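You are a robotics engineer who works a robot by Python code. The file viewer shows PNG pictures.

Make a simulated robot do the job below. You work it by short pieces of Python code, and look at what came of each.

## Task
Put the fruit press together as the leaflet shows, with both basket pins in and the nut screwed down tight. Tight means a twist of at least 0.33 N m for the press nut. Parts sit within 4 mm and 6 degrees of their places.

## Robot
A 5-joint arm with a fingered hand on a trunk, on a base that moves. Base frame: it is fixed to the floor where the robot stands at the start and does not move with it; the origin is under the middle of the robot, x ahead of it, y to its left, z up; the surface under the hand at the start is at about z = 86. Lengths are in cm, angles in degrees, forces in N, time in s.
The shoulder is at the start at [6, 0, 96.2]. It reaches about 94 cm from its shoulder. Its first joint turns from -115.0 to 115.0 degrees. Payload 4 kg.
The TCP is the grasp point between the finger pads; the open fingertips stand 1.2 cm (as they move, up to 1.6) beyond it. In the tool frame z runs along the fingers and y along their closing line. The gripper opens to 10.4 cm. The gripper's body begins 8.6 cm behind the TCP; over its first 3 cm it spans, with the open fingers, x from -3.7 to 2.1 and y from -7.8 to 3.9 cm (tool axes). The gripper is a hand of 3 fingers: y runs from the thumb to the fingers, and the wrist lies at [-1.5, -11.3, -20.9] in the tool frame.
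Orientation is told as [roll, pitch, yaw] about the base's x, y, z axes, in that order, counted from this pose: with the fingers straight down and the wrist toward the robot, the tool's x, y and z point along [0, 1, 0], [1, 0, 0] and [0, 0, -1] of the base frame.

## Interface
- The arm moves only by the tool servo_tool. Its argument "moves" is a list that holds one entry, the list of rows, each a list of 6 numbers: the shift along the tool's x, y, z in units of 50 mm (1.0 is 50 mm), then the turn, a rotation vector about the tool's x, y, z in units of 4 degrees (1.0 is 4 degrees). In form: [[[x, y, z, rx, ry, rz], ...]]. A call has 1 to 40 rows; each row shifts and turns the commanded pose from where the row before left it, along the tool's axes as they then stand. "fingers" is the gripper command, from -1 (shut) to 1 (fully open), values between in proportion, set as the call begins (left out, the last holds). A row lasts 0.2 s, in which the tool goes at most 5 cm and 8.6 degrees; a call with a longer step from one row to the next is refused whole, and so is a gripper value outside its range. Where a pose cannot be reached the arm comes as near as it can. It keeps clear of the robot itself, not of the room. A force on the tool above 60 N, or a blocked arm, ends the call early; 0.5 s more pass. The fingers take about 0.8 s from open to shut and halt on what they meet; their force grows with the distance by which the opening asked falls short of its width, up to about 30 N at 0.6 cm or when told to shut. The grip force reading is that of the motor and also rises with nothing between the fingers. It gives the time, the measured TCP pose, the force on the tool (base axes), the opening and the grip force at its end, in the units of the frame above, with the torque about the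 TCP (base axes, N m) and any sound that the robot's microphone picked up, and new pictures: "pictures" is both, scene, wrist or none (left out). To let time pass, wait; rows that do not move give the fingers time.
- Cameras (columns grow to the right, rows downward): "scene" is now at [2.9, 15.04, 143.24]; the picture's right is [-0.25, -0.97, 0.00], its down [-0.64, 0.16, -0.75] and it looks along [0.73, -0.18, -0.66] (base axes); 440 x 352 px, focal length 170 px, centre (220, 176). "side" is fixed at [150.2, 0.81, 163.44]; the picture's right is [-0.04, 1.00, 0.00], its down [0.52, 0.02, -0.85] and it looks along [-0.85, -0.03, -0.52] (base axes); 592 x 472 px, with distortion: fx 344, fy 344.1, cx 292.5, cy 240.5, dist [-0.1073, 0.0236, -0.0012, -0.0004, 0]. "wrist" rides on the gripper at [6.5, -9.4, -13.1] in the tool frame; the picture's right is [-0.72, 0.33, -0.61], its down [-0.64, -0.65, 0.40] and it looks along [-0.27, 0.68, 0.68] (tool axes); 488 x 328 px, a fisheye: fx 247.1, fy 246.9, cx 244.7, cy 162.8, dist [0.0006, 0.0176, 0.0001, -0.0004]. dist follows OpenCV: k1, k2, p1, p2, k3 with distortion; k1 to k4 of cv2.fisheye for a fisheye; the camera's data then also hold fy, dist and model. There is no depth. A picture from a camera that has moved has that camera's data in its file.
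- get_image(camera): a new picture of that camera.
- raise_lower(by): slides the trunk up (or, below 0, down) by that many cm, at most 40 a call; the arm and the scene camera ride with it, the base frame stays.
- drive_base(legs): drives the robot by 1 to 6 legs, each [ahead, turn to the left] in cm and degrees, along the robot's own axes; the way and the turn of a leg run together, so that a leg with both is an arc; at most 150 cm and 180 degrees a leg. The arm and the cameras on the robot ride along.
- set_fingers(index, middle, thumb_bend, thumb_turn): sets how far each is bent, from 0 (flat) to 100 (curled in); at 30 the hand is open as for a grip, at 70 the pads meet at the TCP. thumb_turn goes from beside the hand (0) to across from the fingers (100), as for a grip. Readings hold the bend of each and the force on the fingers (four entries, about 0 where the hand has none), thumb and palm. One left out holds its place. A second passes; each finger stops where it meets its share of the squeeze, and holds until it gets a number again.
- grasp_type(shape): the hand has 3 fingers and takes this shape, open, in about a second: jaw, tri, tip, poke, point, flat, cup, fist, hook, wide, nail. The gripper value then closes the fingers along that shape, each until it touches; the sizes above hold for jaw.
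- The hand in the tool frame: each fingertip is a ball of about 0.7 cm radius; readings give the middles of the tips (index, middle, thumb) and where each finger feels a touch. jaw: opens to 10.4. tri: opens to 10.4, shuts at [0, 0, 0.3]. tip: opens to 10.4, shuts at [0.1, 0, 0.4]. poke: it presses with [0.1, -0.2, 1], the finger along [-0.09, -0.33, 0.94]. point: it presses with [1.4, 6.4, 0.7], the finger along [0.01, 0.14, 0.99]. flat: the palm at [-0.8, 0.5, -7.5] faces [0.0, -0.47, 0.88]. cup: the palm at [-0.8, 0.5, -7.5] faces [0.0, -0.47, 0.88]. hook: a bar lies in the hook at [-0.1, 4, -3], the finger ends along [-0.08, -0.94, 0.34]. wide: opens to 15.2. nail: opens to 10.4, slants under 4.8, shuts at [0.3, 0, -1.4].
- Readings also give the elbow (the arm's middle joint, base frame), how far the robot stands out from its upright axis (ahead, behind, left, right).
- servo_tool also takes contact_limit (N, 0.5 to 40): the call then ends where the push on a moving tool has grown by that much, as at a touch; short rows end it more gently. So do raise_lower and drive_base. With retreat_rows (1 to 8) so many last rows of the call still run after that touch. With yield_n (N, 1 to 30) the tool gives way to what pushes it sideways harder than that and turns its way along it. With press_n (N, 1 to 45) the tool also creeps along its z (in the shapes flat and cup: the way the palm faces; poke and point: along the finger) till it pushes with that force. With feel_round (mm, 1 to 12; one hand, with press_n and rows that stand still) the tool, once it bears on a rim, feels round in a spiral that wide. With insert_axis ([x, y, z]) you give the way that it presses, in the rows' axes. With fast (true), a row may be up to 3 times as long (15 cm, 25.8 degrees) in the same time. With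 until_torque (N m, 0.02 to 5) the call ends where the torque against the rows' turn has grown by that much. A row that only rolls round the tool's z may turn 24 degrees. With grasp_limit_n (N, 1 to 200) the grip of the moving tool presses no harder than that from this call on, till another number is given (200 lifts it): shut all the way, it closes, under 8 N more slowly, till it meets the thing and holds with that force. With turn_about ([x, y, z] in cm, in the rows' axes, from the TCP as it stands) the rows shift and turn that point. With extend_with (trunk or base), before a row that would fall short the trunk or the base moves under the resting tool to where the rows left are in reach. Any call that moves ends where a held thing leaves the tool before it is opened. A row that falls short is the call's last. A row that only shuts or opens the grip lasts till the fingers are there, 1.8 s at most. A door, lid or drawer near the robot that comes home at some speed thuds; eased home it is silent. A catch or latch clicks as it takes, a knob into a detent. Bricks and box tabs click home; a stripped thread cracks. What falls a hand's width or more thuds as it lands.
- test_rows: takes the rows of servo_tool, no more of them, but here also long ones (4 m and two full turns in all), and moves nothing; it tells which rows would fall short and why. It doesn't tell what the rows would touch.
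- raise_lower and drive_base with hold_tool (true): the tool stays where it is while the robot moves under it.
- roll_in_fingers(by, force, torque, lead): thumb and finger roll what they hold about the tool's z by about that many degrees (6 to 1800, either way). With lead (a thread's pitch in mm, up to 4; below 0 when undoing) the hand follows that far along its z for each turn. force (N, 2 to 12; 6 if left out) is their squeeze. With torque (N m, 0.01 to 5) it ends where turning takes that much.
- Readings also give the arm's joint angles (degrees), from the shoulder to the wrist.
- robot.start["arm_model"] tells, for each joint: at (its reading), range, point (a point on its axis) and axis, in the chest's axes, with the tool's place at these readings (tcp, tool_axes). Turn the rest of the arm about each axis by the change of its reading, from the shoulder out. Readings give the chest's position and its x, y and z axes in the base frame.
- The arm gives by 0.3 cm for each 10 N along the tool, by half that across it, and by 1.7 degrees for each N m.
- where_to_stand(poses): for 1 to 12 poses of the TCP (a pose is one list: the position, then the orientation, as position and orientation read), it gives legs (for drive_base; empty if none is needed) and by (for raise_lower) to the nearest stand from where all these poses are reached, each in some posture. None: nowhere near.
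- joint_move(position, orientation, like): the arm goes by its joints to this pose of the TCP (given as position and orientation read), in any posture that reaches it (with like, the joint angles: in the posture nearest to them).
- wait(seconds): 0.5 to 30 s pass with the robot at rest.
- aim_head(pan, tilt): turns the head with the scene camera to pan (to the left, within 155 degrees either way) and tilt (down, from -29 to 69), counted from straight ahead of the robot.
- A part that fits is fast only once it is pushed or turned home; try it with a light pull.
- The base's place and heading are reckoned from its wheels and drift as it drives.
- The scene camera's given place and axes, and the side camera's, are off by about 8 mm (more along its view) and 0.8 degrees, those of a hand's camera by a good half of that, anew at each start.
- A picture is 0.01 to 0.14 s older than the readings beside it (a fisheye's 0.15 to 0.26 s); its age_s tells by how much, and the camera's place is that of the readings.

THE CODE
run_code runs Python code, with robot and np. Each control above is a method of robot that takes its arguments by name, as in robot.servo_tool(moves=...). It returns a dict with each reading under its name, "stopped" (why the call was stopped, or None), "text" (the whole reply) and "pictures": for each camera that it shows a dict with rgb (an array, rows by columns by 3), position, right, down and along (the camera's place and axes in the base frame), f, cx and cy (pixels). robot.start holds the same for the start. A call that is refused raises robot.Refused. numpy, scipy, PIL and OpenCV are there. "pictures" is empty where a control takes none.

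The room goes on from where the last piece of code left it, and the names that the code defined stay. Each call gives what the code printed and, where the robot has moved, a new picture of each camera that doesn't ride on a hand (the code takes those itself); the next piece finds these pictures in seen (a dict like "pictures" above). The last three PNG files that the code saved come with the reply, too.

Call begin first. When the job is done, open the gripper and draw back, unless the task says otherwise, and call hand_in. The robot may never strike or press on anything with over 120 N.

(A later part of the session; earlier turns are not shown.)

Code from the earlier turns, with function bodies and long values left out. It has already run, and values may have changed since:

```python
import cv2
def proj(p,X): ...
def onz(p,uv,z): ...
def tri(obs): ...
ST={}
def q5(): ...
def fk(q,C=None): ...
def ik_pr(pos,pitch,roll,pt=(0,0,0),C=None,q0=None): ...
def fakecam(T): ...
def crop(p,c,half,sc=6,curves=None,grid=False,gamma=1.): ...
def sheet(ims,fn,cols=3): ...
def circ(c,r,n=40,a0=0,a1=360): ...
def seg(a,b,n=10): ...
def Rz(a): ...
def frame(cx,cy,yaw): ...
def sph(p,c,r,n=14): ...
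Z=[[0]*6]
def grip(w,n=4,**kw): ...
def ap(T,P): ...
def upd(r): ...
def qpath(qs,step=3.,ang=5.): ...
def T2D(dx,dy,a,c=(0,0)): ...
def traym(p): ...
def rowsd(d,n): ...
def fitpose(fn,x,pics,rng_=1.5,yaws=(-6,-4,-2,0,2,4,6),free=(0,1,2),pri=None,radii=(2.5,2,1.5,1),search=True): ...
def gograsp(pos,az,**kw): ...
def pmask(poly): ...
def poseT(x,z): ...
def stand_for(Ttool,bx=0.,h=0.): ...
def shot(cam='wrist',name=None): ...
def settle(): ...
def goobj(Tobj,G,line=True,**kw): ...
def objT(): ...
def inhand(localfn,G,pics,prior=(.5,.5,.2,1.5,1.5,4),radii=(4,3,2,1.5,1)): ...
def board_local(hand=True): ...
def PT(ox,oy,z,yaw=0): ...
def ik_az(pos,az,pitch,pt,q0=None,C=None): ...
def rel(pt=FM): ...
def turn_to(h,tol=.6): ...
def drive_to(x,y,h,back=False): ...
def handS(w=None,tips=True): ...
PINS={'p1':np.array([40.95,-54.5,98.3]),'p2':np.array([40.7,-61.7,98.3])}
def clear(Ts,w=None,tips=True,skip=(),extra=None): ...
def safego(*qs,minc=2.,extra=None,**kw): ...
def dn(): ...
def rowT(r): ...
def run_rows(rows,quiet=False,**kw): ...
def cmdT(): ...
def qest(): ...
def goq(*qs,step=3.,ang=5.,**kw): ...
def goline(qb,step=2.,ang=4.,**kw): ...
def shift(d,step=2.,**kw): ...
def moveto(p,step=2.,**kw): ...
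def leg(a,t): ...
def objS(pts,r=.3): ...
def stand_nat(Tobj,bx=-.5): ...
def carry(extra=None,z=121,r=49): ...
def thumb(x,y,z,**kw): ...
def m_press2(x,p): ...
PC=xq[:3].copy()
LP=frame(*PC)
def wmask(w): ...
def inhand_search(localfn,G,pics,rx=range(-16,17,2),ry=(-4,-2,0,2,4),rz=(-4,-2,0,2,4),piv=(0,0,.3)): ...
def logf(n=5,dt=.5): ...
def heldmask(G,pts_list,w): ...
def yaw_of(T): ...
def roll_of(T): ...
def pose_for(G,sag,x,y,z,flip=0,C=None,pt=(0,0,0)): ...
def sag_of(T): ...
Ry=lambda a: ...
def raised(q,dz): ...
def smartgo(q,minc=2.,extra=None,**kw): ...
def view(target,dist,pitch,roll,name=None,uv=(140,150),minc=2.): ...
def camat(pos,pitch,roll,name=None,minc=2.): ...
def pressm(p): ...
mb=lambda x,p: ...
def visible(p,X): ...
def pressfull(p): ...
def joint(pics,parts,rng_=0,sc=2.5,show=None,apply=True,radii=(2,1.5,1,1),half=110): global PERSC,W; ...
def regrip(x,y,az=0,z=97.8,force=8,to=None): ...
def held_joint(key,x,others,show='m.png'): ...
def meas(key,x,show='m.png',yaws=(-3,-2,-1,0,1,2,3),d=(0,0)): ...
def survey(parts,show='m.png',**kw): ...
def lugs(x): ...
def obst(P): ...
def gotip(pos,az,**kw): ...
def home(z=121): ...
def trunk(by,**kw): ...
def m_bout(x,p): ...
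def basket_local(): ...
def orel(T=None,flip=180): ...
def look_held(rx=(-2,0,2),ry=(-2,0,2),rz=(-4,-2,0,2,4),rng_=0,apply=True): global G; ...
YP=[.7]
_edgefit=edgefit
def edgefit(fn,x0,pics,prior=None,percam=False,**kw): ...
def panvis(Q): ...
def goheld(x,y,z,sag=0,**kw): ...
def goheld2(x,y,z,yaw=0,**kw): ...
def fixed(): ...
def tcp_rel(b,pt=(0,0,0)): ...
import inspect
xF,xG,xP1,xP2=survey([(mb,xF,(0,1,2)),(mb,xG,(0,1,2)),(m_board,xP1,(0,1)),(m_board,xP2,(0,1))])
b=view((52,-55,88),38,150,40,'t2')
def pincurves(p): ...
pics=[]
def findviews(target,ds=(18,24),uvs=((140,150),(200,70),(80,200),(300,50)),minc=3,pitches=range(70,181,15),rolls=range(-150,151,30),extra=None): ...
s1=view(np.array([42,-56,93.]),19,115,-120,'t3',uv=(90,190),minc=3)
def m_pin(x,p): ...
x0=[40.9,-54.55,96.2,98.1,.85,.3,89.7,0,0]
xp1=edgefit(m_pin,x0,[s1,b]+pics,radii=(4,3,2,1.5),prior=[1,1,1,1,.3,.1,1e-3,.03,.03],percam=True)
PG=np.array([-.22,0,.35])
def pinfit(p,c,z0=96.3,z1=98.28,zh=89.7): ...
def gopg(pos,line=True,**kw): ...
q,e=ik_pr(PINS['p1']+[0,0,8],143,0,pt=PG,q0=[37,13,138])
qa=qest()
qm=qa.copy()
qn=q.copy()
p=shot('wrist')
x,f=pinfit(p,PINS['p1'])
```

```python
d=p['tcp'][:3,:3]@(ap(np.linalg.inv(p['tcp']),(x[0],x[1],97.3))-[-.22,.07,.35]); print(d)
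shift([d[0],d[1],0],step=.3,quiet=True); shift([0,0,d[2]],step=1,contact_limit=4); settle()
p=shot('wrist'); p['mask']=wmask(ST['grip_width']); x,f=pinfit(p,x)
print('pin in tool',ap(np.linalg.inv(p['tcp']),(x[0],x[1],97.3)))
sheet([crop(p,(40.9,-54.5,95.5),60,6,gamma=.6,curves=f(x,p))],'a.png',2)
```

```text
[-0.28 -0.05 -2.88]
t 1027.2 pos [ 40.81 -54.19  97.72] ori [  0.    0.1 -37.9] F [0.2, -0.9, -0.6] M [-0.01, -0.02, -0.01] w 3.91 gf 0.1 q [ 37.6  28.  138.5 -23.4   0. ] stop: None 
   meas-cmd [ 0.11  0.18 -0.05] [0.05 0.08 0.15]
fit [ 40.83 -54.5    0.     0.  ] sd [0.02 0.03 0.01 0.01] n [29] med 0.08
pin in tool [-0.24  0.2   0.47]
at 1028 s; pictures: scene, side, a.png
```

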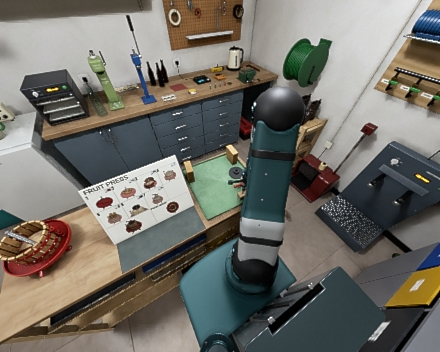

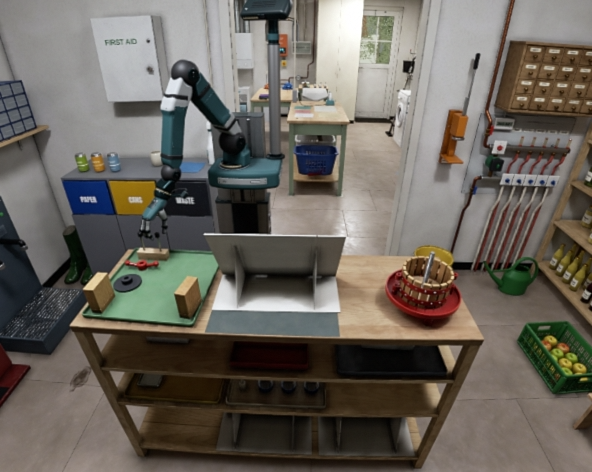

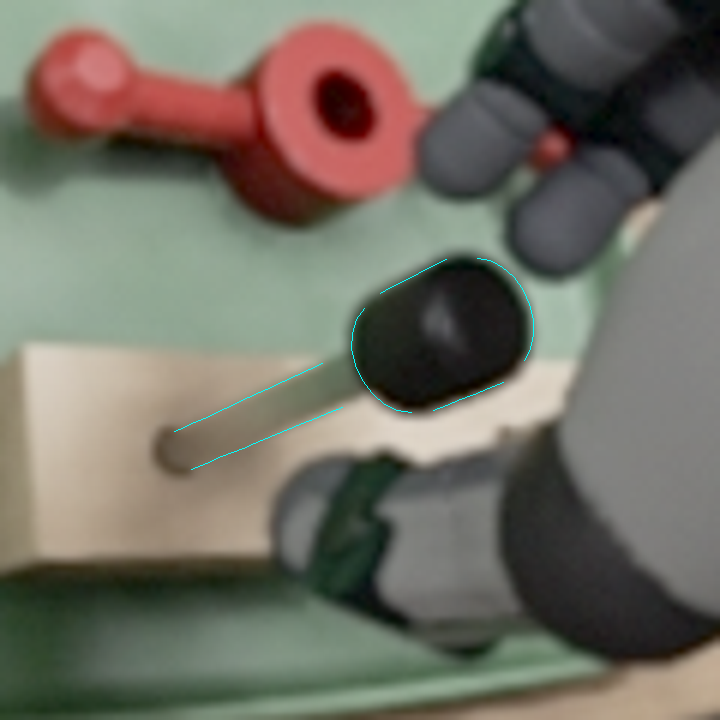

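```python
shift([0,0,-.1],quiet=True)
r=upd(robot.servo_tool(moves=[Z*8],fingers=-1,grasp_limit_n=10)); logf(3)
p=shot('wrist'); p['mask']=wmask(ST['grip_width']); x,f=pinfit(p,x)
print('pin in tool',ap(np.linalg.inv(p['tcp']),(x[0],x[1],97.3)))
sheet([crop(p,(40.9,-54.5,95.5),60,6,gamma=.6,curves=f(x,p))],'a.png',2)
```

```text
1031.5 0.95 7.0 [4.3, 4.2] 6.4 [[0.64, 0.99, 0.42], [-1.14, 1.03, 0.4], [0.0, -1.56, 0.29]] [68.0, 68.0, 65.0, 100.0] [0.7, 0.2, 0.9] [-0.01, -0.01, -0.01]
1032.0 0.95 6.7 [4.4, 4.2] 6.5 [[0.64, 0.99, 0.42], [-1.14, 1.03, 0.4], [0.0, -1.56, 0.29]] [68.0, 68.0, 65.0, 100.0] [-0.3, 0.2, 0.5] [0.0, 0.01, -0.04]
1032.5 0.95 6.6 [4.4, 4.3] 6.3 [[0.64, 0.99, 0.42], [-1.14, 1.03, 0.4], [0.0, -1.56, 0.29]] [68.0, 68.0, 65.0, 100.0] [0.3, 0.1, 0.7] [0.0, -0.03, 0.03]
fit [ 40.68 -54.19  -0.    -0.  ] sd [0.17 0.47 0.01 0.01] n [17] med 0.1
pin in tool [-0.11 -0.16  0.36]
at 1033 s; pictures: scene, side, a.png
```

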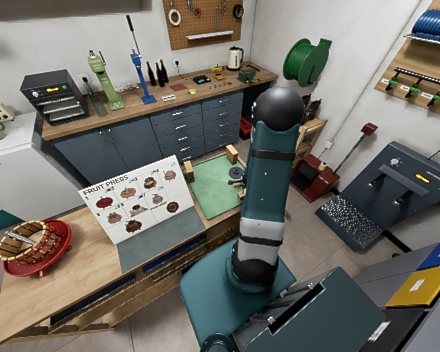

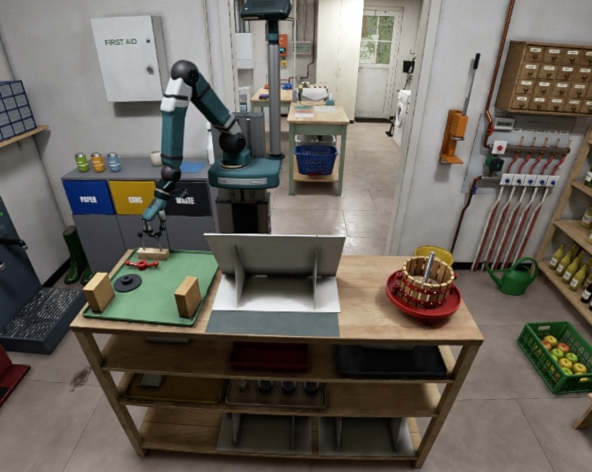

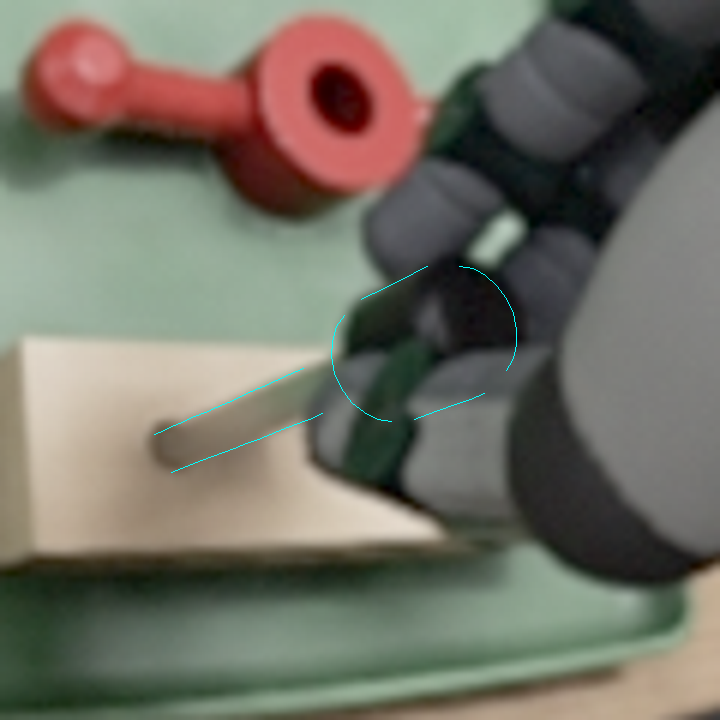

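```python
ims=[]; ps=[]
for dz in(1,1.2,1.5,2.5):
    shift([0,0,dz],step=.4,contact_limit=5); settle(); p=shot('wrist'); ps.append(p); print(ST['finger forces'],ST['fingertips'],ST['mean force'])
    ims.append(crop(p,(200,200),(100,70),3.3,gamma=.7))
    if ST['stopped']: break
sheet(ims,'a.png',2)
```

```text
t 1033.5 pos [ 40.77 -54.32  98.62] ori [  0.    0.1 -37.9] F [0.4, 0.2, -0.4] M [0.04, -0.01, 0.0] w 0.98 gf 7.4 q [ 37.6  26.2 138.7 -21.8  -0.1] stop: None 
   meas-cmd [ 0.07  0.05 -0.05] [0.05 0.08 0.16]
[4.8, 4.2, 0.0, 0.0, 7.0, 0.1] [[0.64, 1.11, 0.47], [-1.14, 1.03, 0.4], [0.08, -1.39, 0.35]] [0.1, 0.19, -0.12]
t 1035.0 pos [ 40.81 -54.36  99.72] ori [  0.    0.1 -37.9] F [-0.4, 0.0, -0.4] M [0.0, 0.0, 0.02] w 0.98 gf 7.8 q [ 37.6  24.  138.9 -19.7   0. ] stop: None 
   meas-cmd [ 0.11  0.01 -0.15] [0.05 0.08 0.16]
[4.8, 4.3, 0.0, 0.1, 6.9, 0.0] [[0.64, 1.11, 0.47], [-1.14, 1.03, 0.4], [0.08, -1.39, 0.35]] [-0.37, -0.19, -0.47]
t 1036.7 pos [ 40.82 -54.2  101.28] ori [ -0.1   0.1 -37.9] F [-0.3, 0.3, -0.4] M [0.0, 0.01, -0.01] w 0.98 gf 8.0 q [ 37.7  21.1 139.3 -17.3  -0.1] stop: None 
   meas-cmd [ 0.12  0.17 -0.09] [-0.03  0.14  0.17]
[4.8, 4.5, 0.0, 0.0, 6.9, 0.0] [[0.64, 1.11, 0.47], [-1.14, 1.03, 0.4], [0.08, -1.39, 0.35]] [0.09, -0.2, -0.41]
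t 1039.0 pos [ 40.75 -54.33 103.82] ori [  0.    0.1 -37.9] F [-0.5, 0.4, -0.3] M [-0.01, 0.01, -0.01] w 0.98 gf 8.2 q [ 37.6  16.4 139.3 -12.6   0. ] stop: None 
   meas-cmd [ 0.05  0.04 -0.05] [0.05 0.08 0.16]
[4.7, 4.5, 0.0, 0.1, 6.9, 0.1] [[0.64, 1.11, 0.47], [-1.14, 1.03, 0.4], [0.08, -1.39, 0.35]] [0.17, -0.01, -0.15]
at 1040 s; pictures: scene, side, a.png
```

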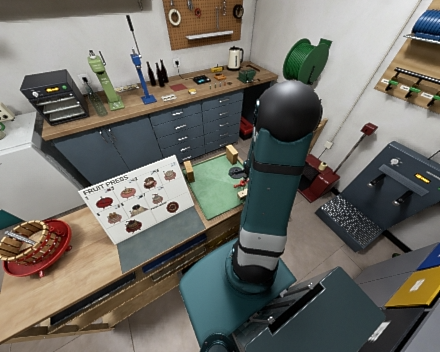

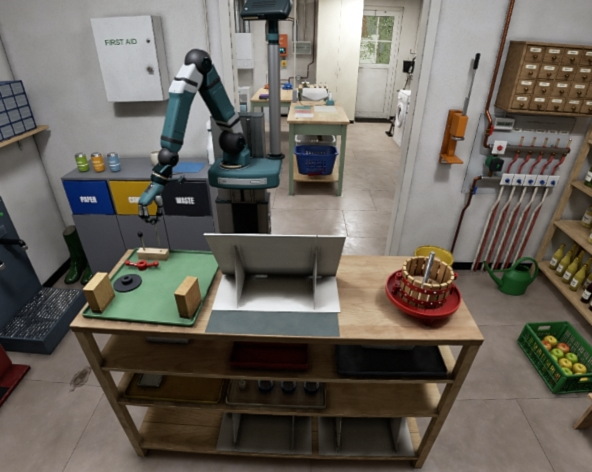

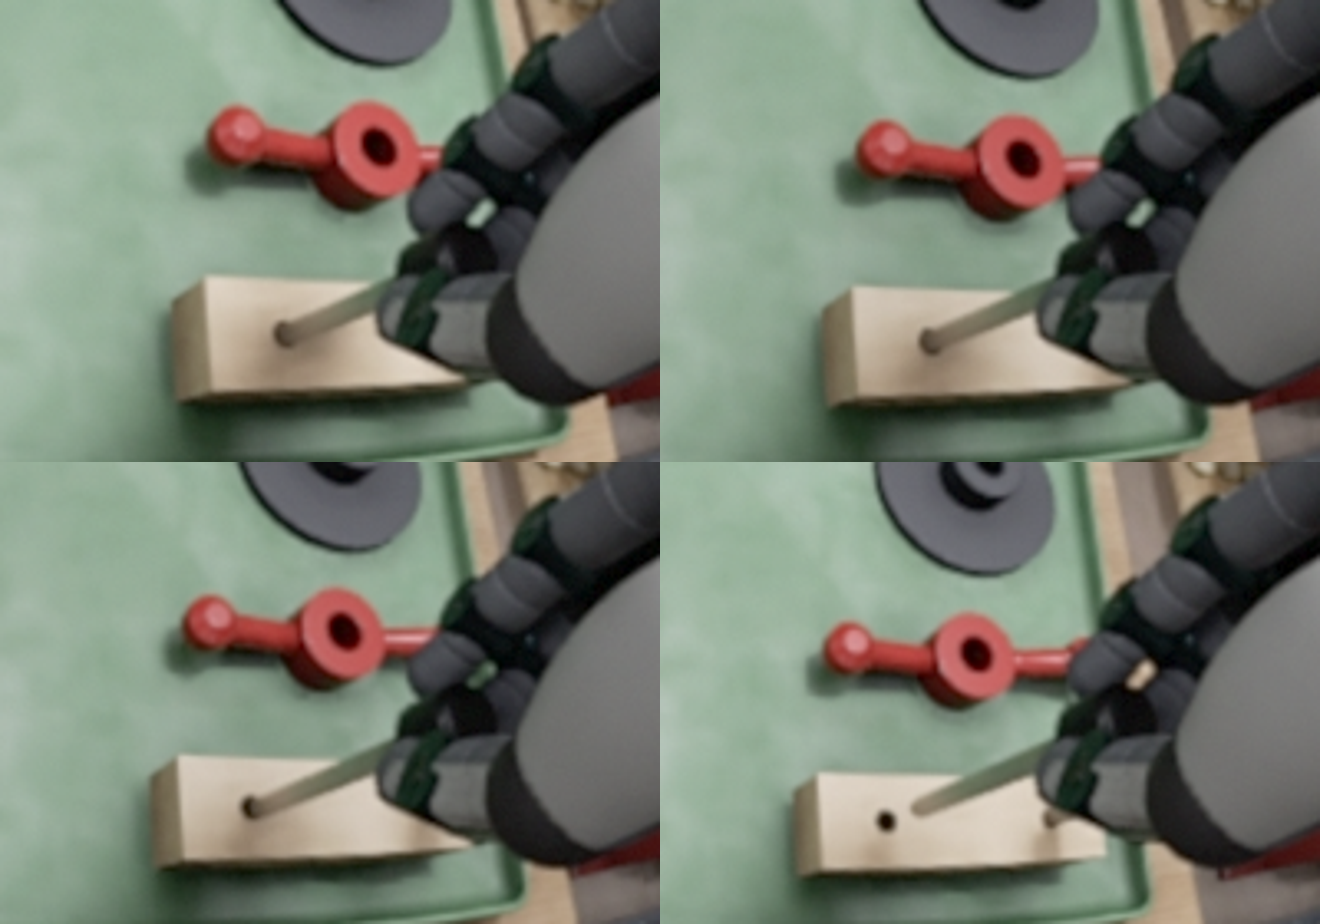

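```python
sheet([crop(p,(182,228),(22,16),15,gamma=.8,grid=True) for p in ps],'a.png',2)
sheet([crop(s1,(84,140),(22,16),15,gamma=.8,grid=True),crop(b,(188,210),(22,16),15,gamma=.8,grid=True)],'b.png',2)
for p in ps+[s1,b]: print(proj(p,(40.8,-54.4,89.7)))
```

```text
[183.77 230.81]
[179.47 233.85]
[175.25 234.5 ]
[167.35 238.67]
[ 83.27 134.79]
[187.34 209.73]
at 1040 s; pictures: a.png, b.png
```

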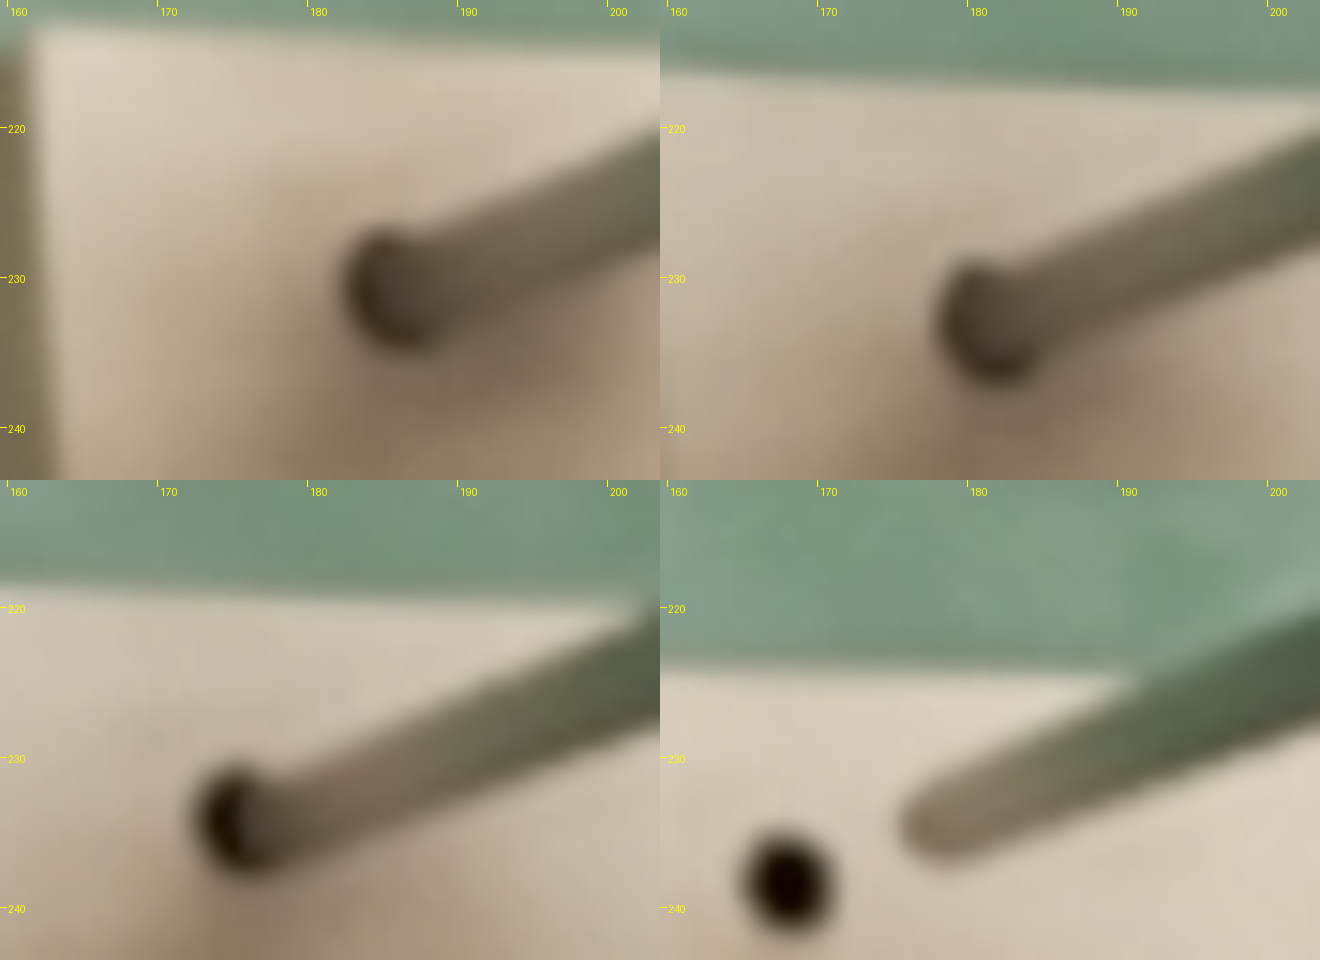

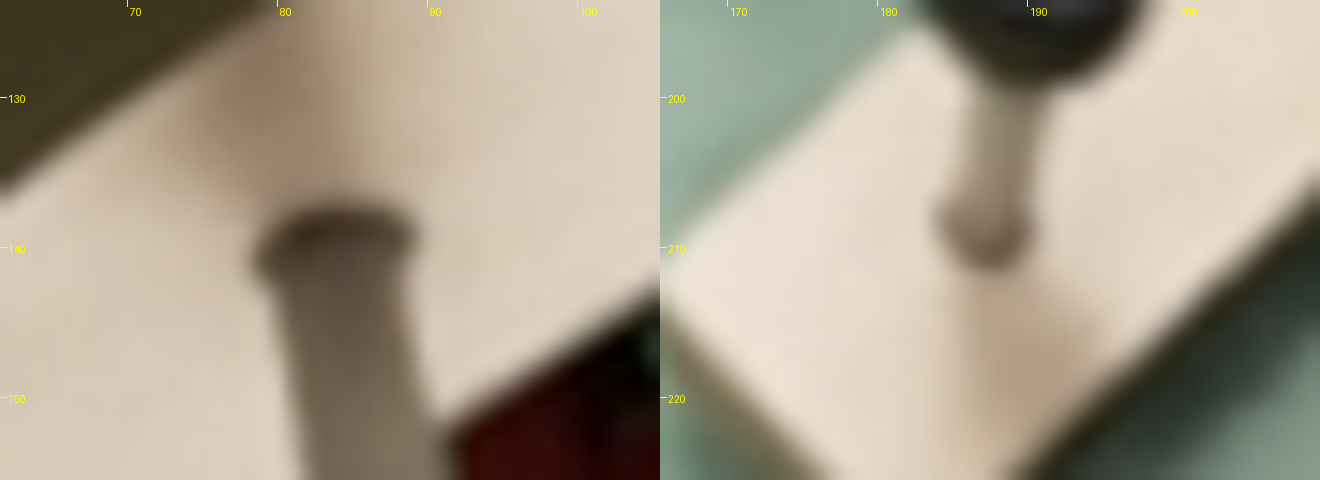

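```python
obs=list(zip(ps+[s1,b],[(186,230.8),(181.6,232.8),(175.8,234.4),(168,238.3),(83.8,139.8),(187.1,208.4)]))
Hh,err=tri(obs); print(Hh,err)
for p,uv in obs[:4]: print(ap(np.linalg.inv(p['tcp']),onz(p,uv,Hh[2])))
fc=fakecam(np.eye(4))
for L_ in(10,10.3,10.6,11): print(L_,onz(fc,(178.3,234.5),L_))
```

```text
[ 40.79 -54.39  90.12] [0.9, 0.8, 1.0, 0.5, 0.3, 0.7]
[-0.07 -0.03  8.48]
[-0.14  0.06  9.8 ]
[-0.03  0.04 11.1 ]
[-0.11  0.05 13.64]
10 [ 0.02 -0.23 10.  ]
10.3 [-0.06 -0.11 10.3 ]
10.6 [-0.14  0.   10.6 ]
11 [-0.25  0.16 11.  ]
at 1040 s; pictures: none, as the robot has not moved
```

```python
PINS.pop('p1'); PTIP=np.array([-.14,0,10.6]); PHEAD=np.array([-.17,0,.35])
PEX=np.c_[seg(PHEAD,PTIP+[0,0,.3],6),np.full(6,.35)]
shift([0,0,8],quiet=True); carry(extra=PEX,z=121); print(q5(),ST['grip_width'],ST['finger forces'])
drive_to(0.3,44,90)
upd(robot.aim_head(pan=-95,tilt=52)); print(ST['grip_width'],ST['finger forces'])
```

```text
[  0.1  -6.5 129.6  19.9  -0.1] 0.99 [4.5, 4.4, 0.0, 0.1, 6.5, 0.0]
base [ 0.55 43.22 90.23] t 1052.1
1.05 [4.3, 4.3, 0.1, 0.1, 5.8, 0.0]
at 1054 s; pictures: scene, side
```

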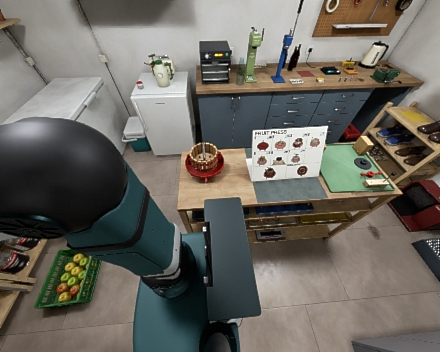

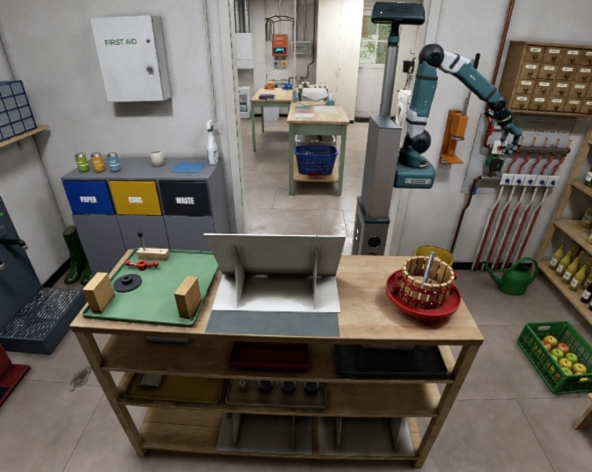

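```python
def pmask():
    m=wmask(ST['grip_width']); f=fakecam(np.eye(4)); u=proj(f,np.array([PHEAD,PTIP+[0,0,.4]])).round().astype(int); cv2.line(m,tuple(int(v) for v in u[0]),tuple(int(v) for v in u[1]),0,15); return m
def pshot(): settle(); p=shot('wrist'); p['mask']=pmask(); return p
def gopin(pos,line=True,**kw):
    q,e=ik_pr(np.array(pos,float),143,0,pt=PTIP,q0=qest()); assert e<.1,(q,e)
    return goline(q,**kw) if line else smartgo(q,minc=2,extra=PEX,**kw)
q,e=ik_pr(LP((-8,0,112)),143,0,pt=PTIP,q0=[90,10,120]); print(q,e)
qa=qest(); qa[0]=q[0]
safego(qa,q,extra=PEX,quiet=True); a=pshot()
gopin(LP((-2,9,110)),quiet=True); b=pshot()
YP[0]=.7
o=joint([a,b],fixed(),rng_=3,show='m.png'); print(ST['finger forces'])
```

```text
[100.2   11.73 105.78  25.49   0.  ] 9.331298345364381e-12
fit [-0.09 -1.35  0.24  0.18] sd [0.05 0.05 0.09 0.04] n [416, 321] med 0.25
base now [ 0.63 44.78 90.19]
percam [[-0.06, 0.03, 0.0, 0.01, -0.03, -0.14], [-0.05, 0.05, 0.12, -0.05, 0.02, 0.08]] med 0.25
world [-0.02  0.    0.01  0.12] base [ 0.65 44.78 90.18]
  rel [-0.03 -0.04] 0.6
  rel [0.03 0.21] -179.93
  rel [-0.05 -0.2 ] 0.0
  rel [0.11 0.02] -180.0
[5.4, 5.1, 0.0, 0.1, 8.1, 0.0]
at 1063 s; pictures: scene, side, m.png
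```

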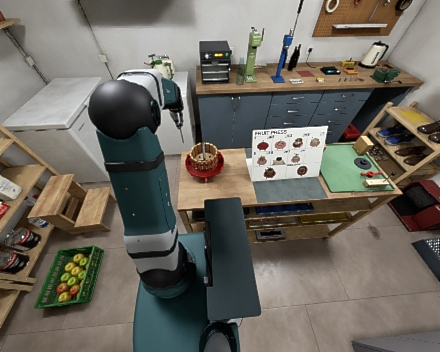

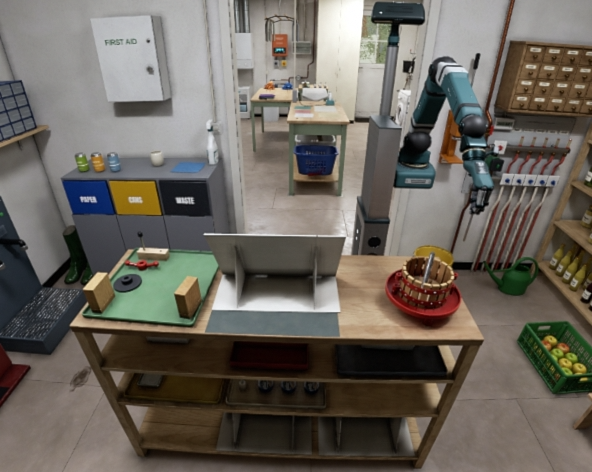

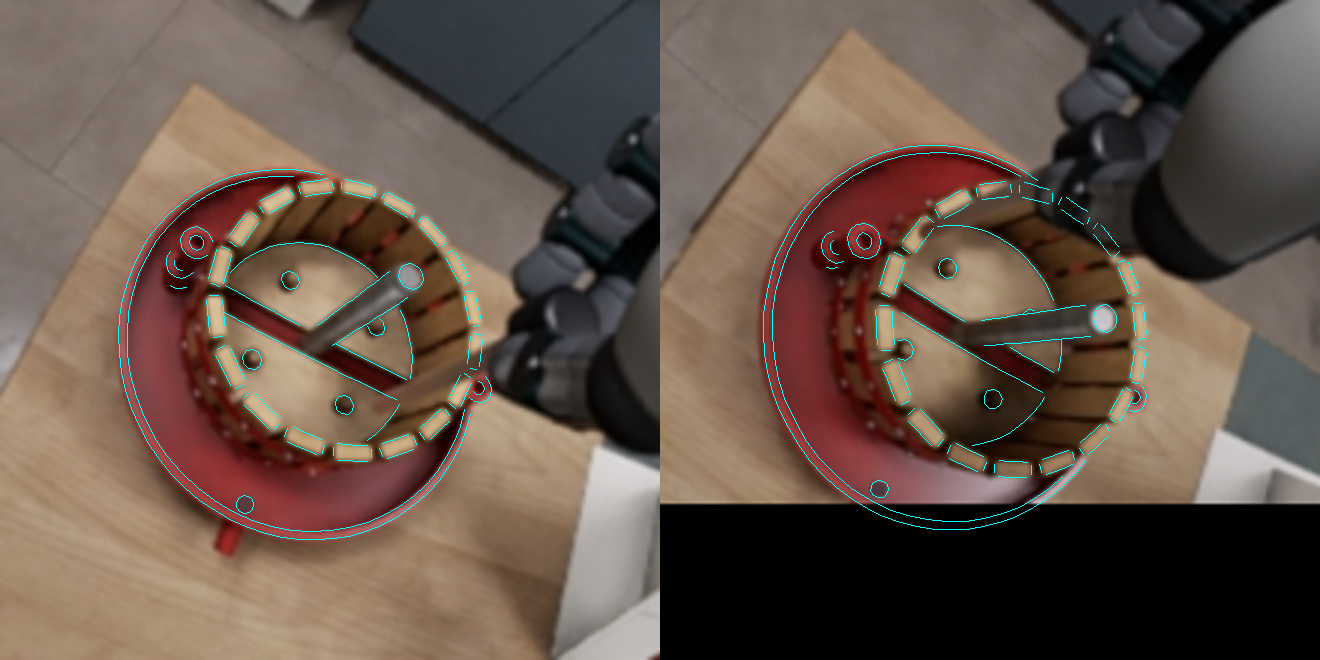

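```python
YP[0]=.15
hl=frame(*xF[:3])((0,9.37,0))
gopin(hl+[0,0,102],quiet=True); gopin(hl+[0,0,99.6],step=.6,contact_limit=3); b=pshot()
o=joint([b],fixed()); print(tcp_rel(b,PTIP),tcp_rel(b,PHEAD))
def pinim(b,half=30,sc=11):
    c=ap(b['tcp'],PTIP)
    return [crop(b,c,half,sc,gamma=.7,grid=True),crop(b,c,half,sc,gamma=.7,curves=[sph(b,c,.28),circ(hl+[0,0,98.25],.42),seg(c,[c[0],c[1],98.25],2),[[c[0],c[1],98.25]]])]
sheet(pinim(b),'a.png',2)
```

```text
t 1066.0 pos [ 62.58  50.76 110.28] ori [-0.1  0.1 -1.6] F [0.0, -0.1, -0.3] M [0.0, 0.01, -0.01] w 0.95 gf 10.3 q [91.7 31.6 98.2 13.2 -0.1] stop: None 
   meas-cmd [-0.   -0.12  0.08] [-0.09  0.09 -0.15]
percam [[-0.04, 0.03, 0.05, -0.03, 0.1, -0.09]] med 0.23
world [ 0.09 -0.07 -0.    0.04] base [ 0.56 44.85 90.19]
  rel [-0.03 -0.04] 0.6
  rel [0.03 0.21] -179.93
  rel [-0.05 -0.2 ] 0.0
  rel [0.11 0.02] -180.0
[-0.21  9.17 99.43] [ -0.22   9.19 109.68]
at 1066 s; pictures: scene, side, a.png
```

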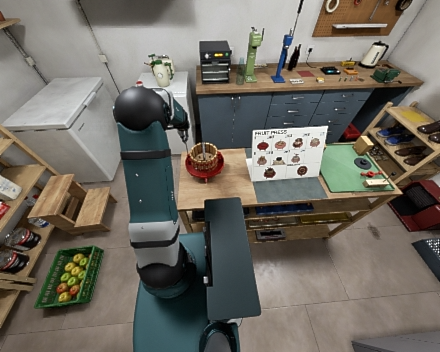

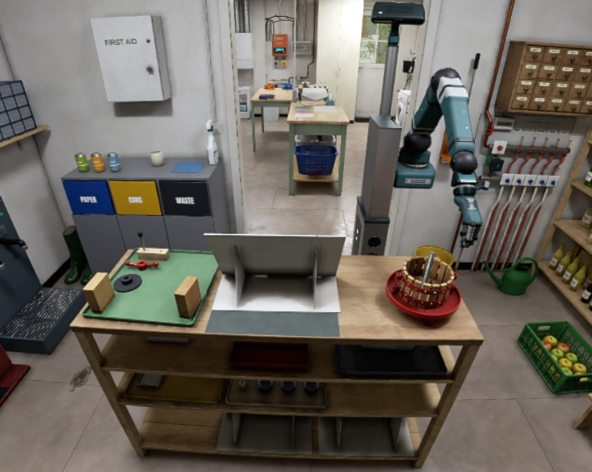

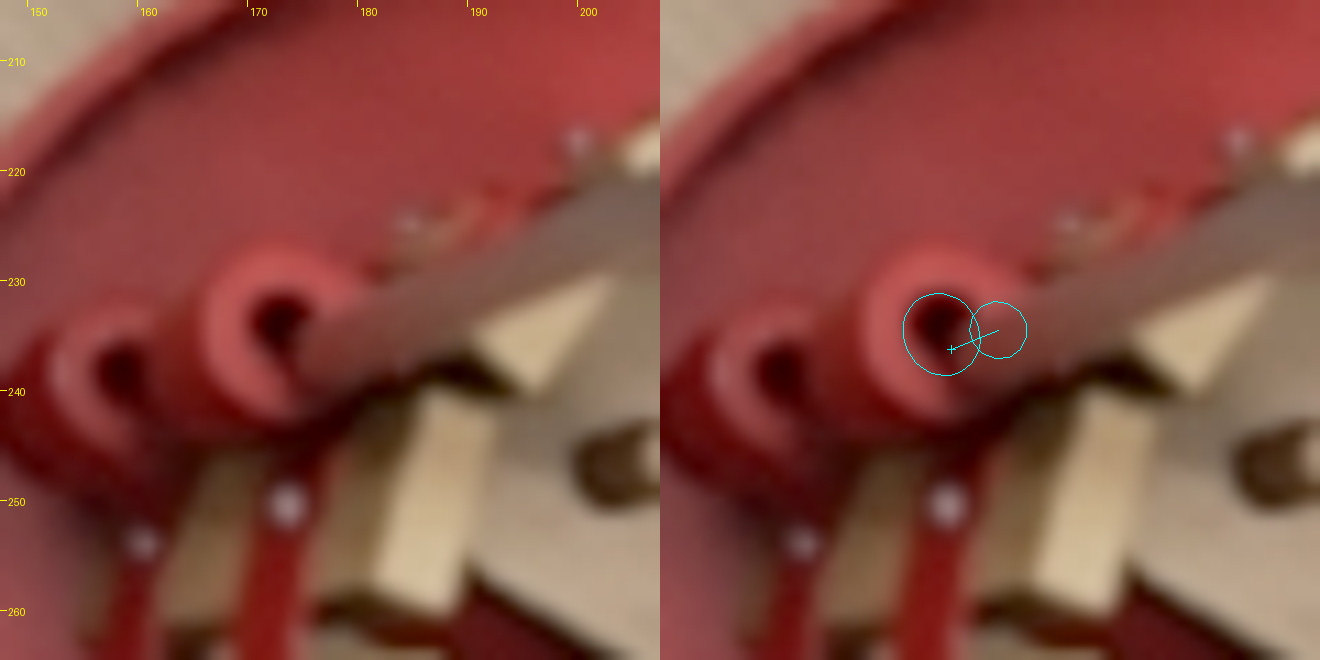

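```python
def chan(p,w,lo,hi):
    a=np.asarray(p['rgb']).astype(float)@np.array(w); a=np.clip((a-lo)/(hi-lo),0,1)*255; q=dict(p); q['rgb']=np.repeat(a[...,None],3,2).astype(np.uint8); return q
print(ST['fingertips'],ST['finger forces'])
sheet([crop(chan(b,(0,1,0),0,120),(200,222),(44,30),7.5,grid=True),crop(a,(200,222),(44,30),7.5,grid=True,gamma=.8),crop(ps[3],(200,222),(44,30),7.5,grid=True,gamma=.8),crop(b,(200,222),(44,30),7.5,grid=True,gamma=.7)],'a.png',2)
```

```text
[[0.55, 0.92, 0.36], [-1.19, 0.93, 0.46], [-0.02, -1.36, 0.25]] [6.1, 5.7, 0.1, 0.0, 8.1, 0.0]
at 1066 s; pictures: a.png
```

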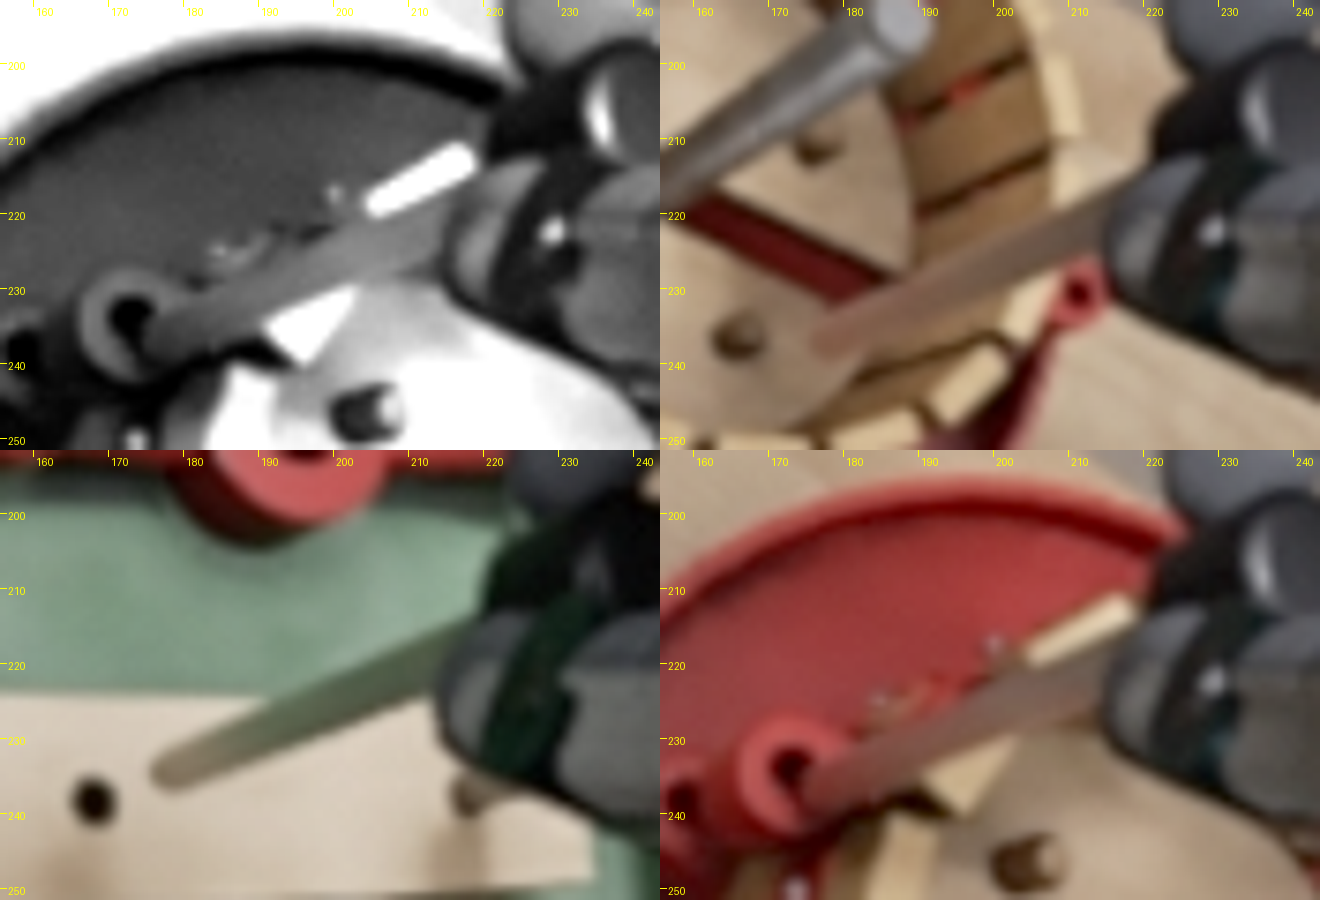

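```python
PTIP=onz(fc,(177.6,236.8),10.6); print(PTIP)
h=onz(b,(173.2,234.3),98.25); d=h-ap(b['tcp'],PTIP); print(d)
shift([d[0],d[1],0],step=.2); shift([0,0,-.6],step=.2,contact_limit=2); b=pshot()
o=joint([b],fixed()); print(tcp_rel(b,PTIP),tcp_rel(b,PHEAD))
sheet(pinim(b)+[crop(chan(b,(0,1,0),0,120),ap(b['tcp'],PTIP),30,11,grid=True)],'a.png',2)
```

```text
[-0.2  -0.26 10.6 ]
[ 0.4   0.24 -1.18]
t 1067.4 pos [ 62.98  51.06 110.07] ori [ 0.1 -0.1 -1.4] F [0.6, -0.8, -0.6] M [0.02, -0.03, 0.03] w 0.95 gf 10.0 q [91.5 32.3 97.2 13.5  0.1] stop: None 
   meas-cmd [ 0.1  -0.13 -0.13] [ 0.1  -0.12 -0.2 ]
t 1068.5 pos [ 62.91  51.02 109.56] ori [ 0.1 -0.1 -1.4] F [0.0, -0.4, -0.3] M [0.03, 0.02, 0.04] w 0.95 gf 9.9 q [91.5 32.8 97.5 12.7  0.1] stop: None 
   meas-cmd [ 0.03 -0.17 -0.04] [ 0.1  -0.12 -0.2 ]
percam [[-0.08, 0.05, 0.08, 0.03, 0.19, -0.16]] med 0.22
world [ 0.08 -0.06 -0.03  0.08] base [ 0.48 44.88 90.22]
  rel [-0.03 -0.04] 0.6
  rel [0.03 0.21] -179.93
  rel [-0.05 -0.2 ] 0.0
  rel [0.11 0.02] -180.0
[-0.1   9.38 98.78] [  0.15   9.41 109.03]
at 1069 s; pictures: scene, side, a.png
```

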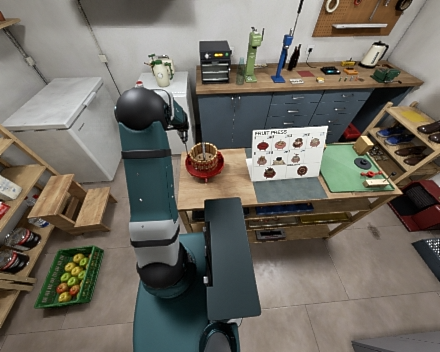

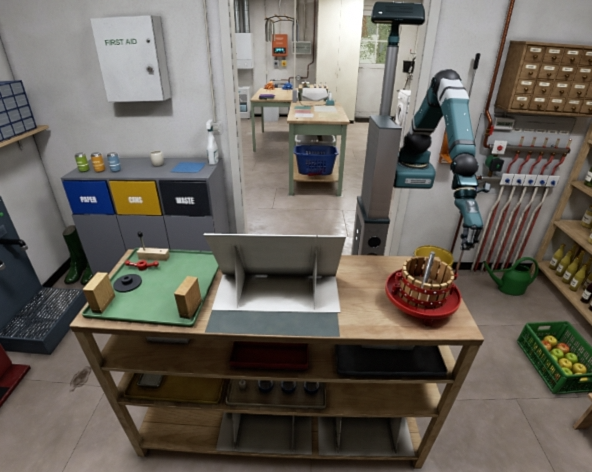

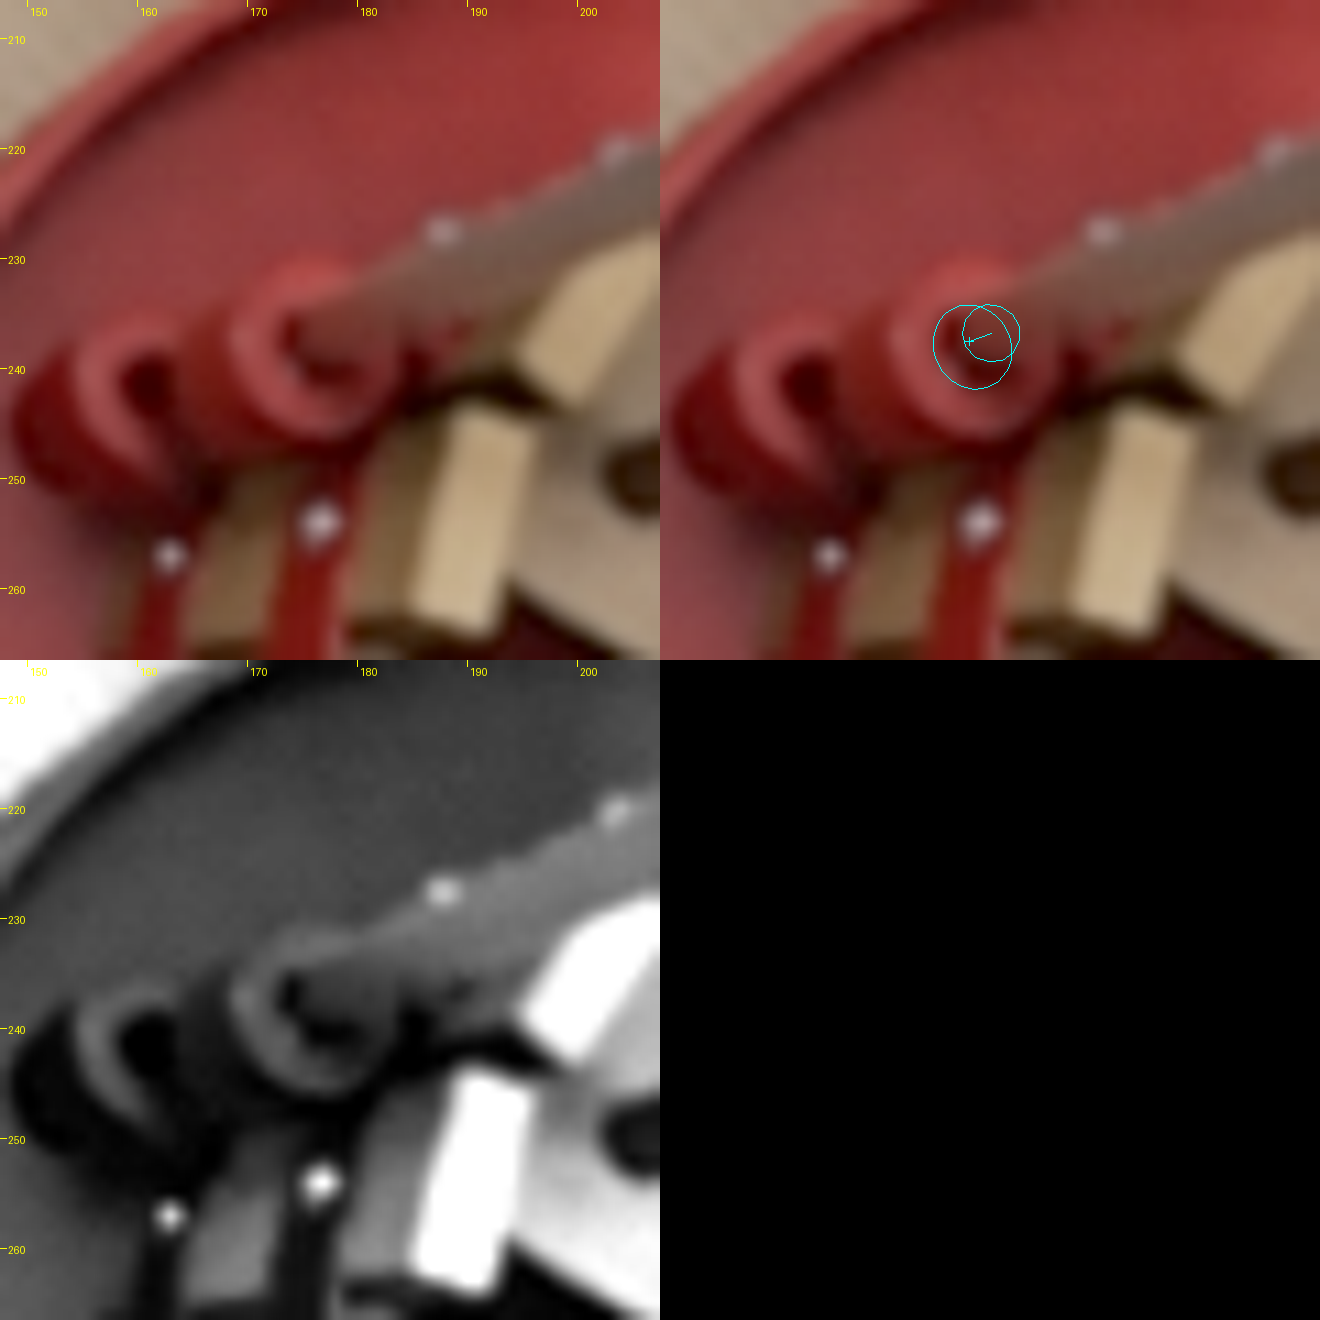

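```python
shift([0,0,-1.5],step=.25,contact_limit=2.5)
if not ST['stopped']: shift(Rz(PC[2])@[-.15,0,-2.6],step=.3,contact_limit=2.5)
b=pshot(); print(ST['mean force'],ST['finger forces'])
o=joint([b],[(mb,xF,(0,1,2)),(mb,xG,(0,1,2))]+fixed()[2:]); print(tcp_rel(b,PTIP),tcp_rel(b,PHEAD),lugs(o[0]),lugs(o[1]))
sheet(pinim(b)+[crop(chan(b,(0,1,0),0,120),ap(b['tcp'],PTIP),30,11,grid=True)],'a.png',2)
```

```text
t 1070.7 pos [ 62.77  51.08 108.04] ori [ 0.  -0.1 -1.4] F [0.5, 0.1, 0.3] M [0.03, -0.02, -0.01] w 0.97 gf 10.2 q [91.5 34.2 97.9 10.9  0.1] stop: None 
   meas-cmd [-0.03 -0.18 -0.06] [ 0.   -0.12 -0.2 ]
t 1073.0 pos [ 62.61  51.07 105.46] ori [ 0.  -0.1 -1.4] F [-0.1, -0.7, -0.2] M [-0.01, -0.03, -0.03] w 0.97 gf 10.0 q [91.5 36.6 98.8  7.6  0.1] stop: None 
   meas-cmd [-0.04 -0.19 -0.04] [ 0.   -0.12 -0.19]
[0.18, -0.11, -0.8] [6.5, 5.4, 0.0, 0.1, 7.9, 0.0]
percam [[0.07, -0.04, -0.07, -0.1, -0.32, 0.18]] med 0.25
world [-0.17  0.2   0.03 -0.07] base [ 0.65 44.72 90.19]
  rel [ 0.02 -0.19] 0.15
  rel [0.11 0.01] -179.95
  rel [-0.05 -0.2 ] 0.0
  rel [0.11 0.02] -180.0
[-0.23  9.34 95.01] [  0.05   9.29 105.26] [array([-0.  ,  9.18]), array([ 0.05, -9.56])] [array([ 0.12, -9.36]), array([0.1 , 9.38])]
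at 1073 s; pictures: scene, side, a.png
```

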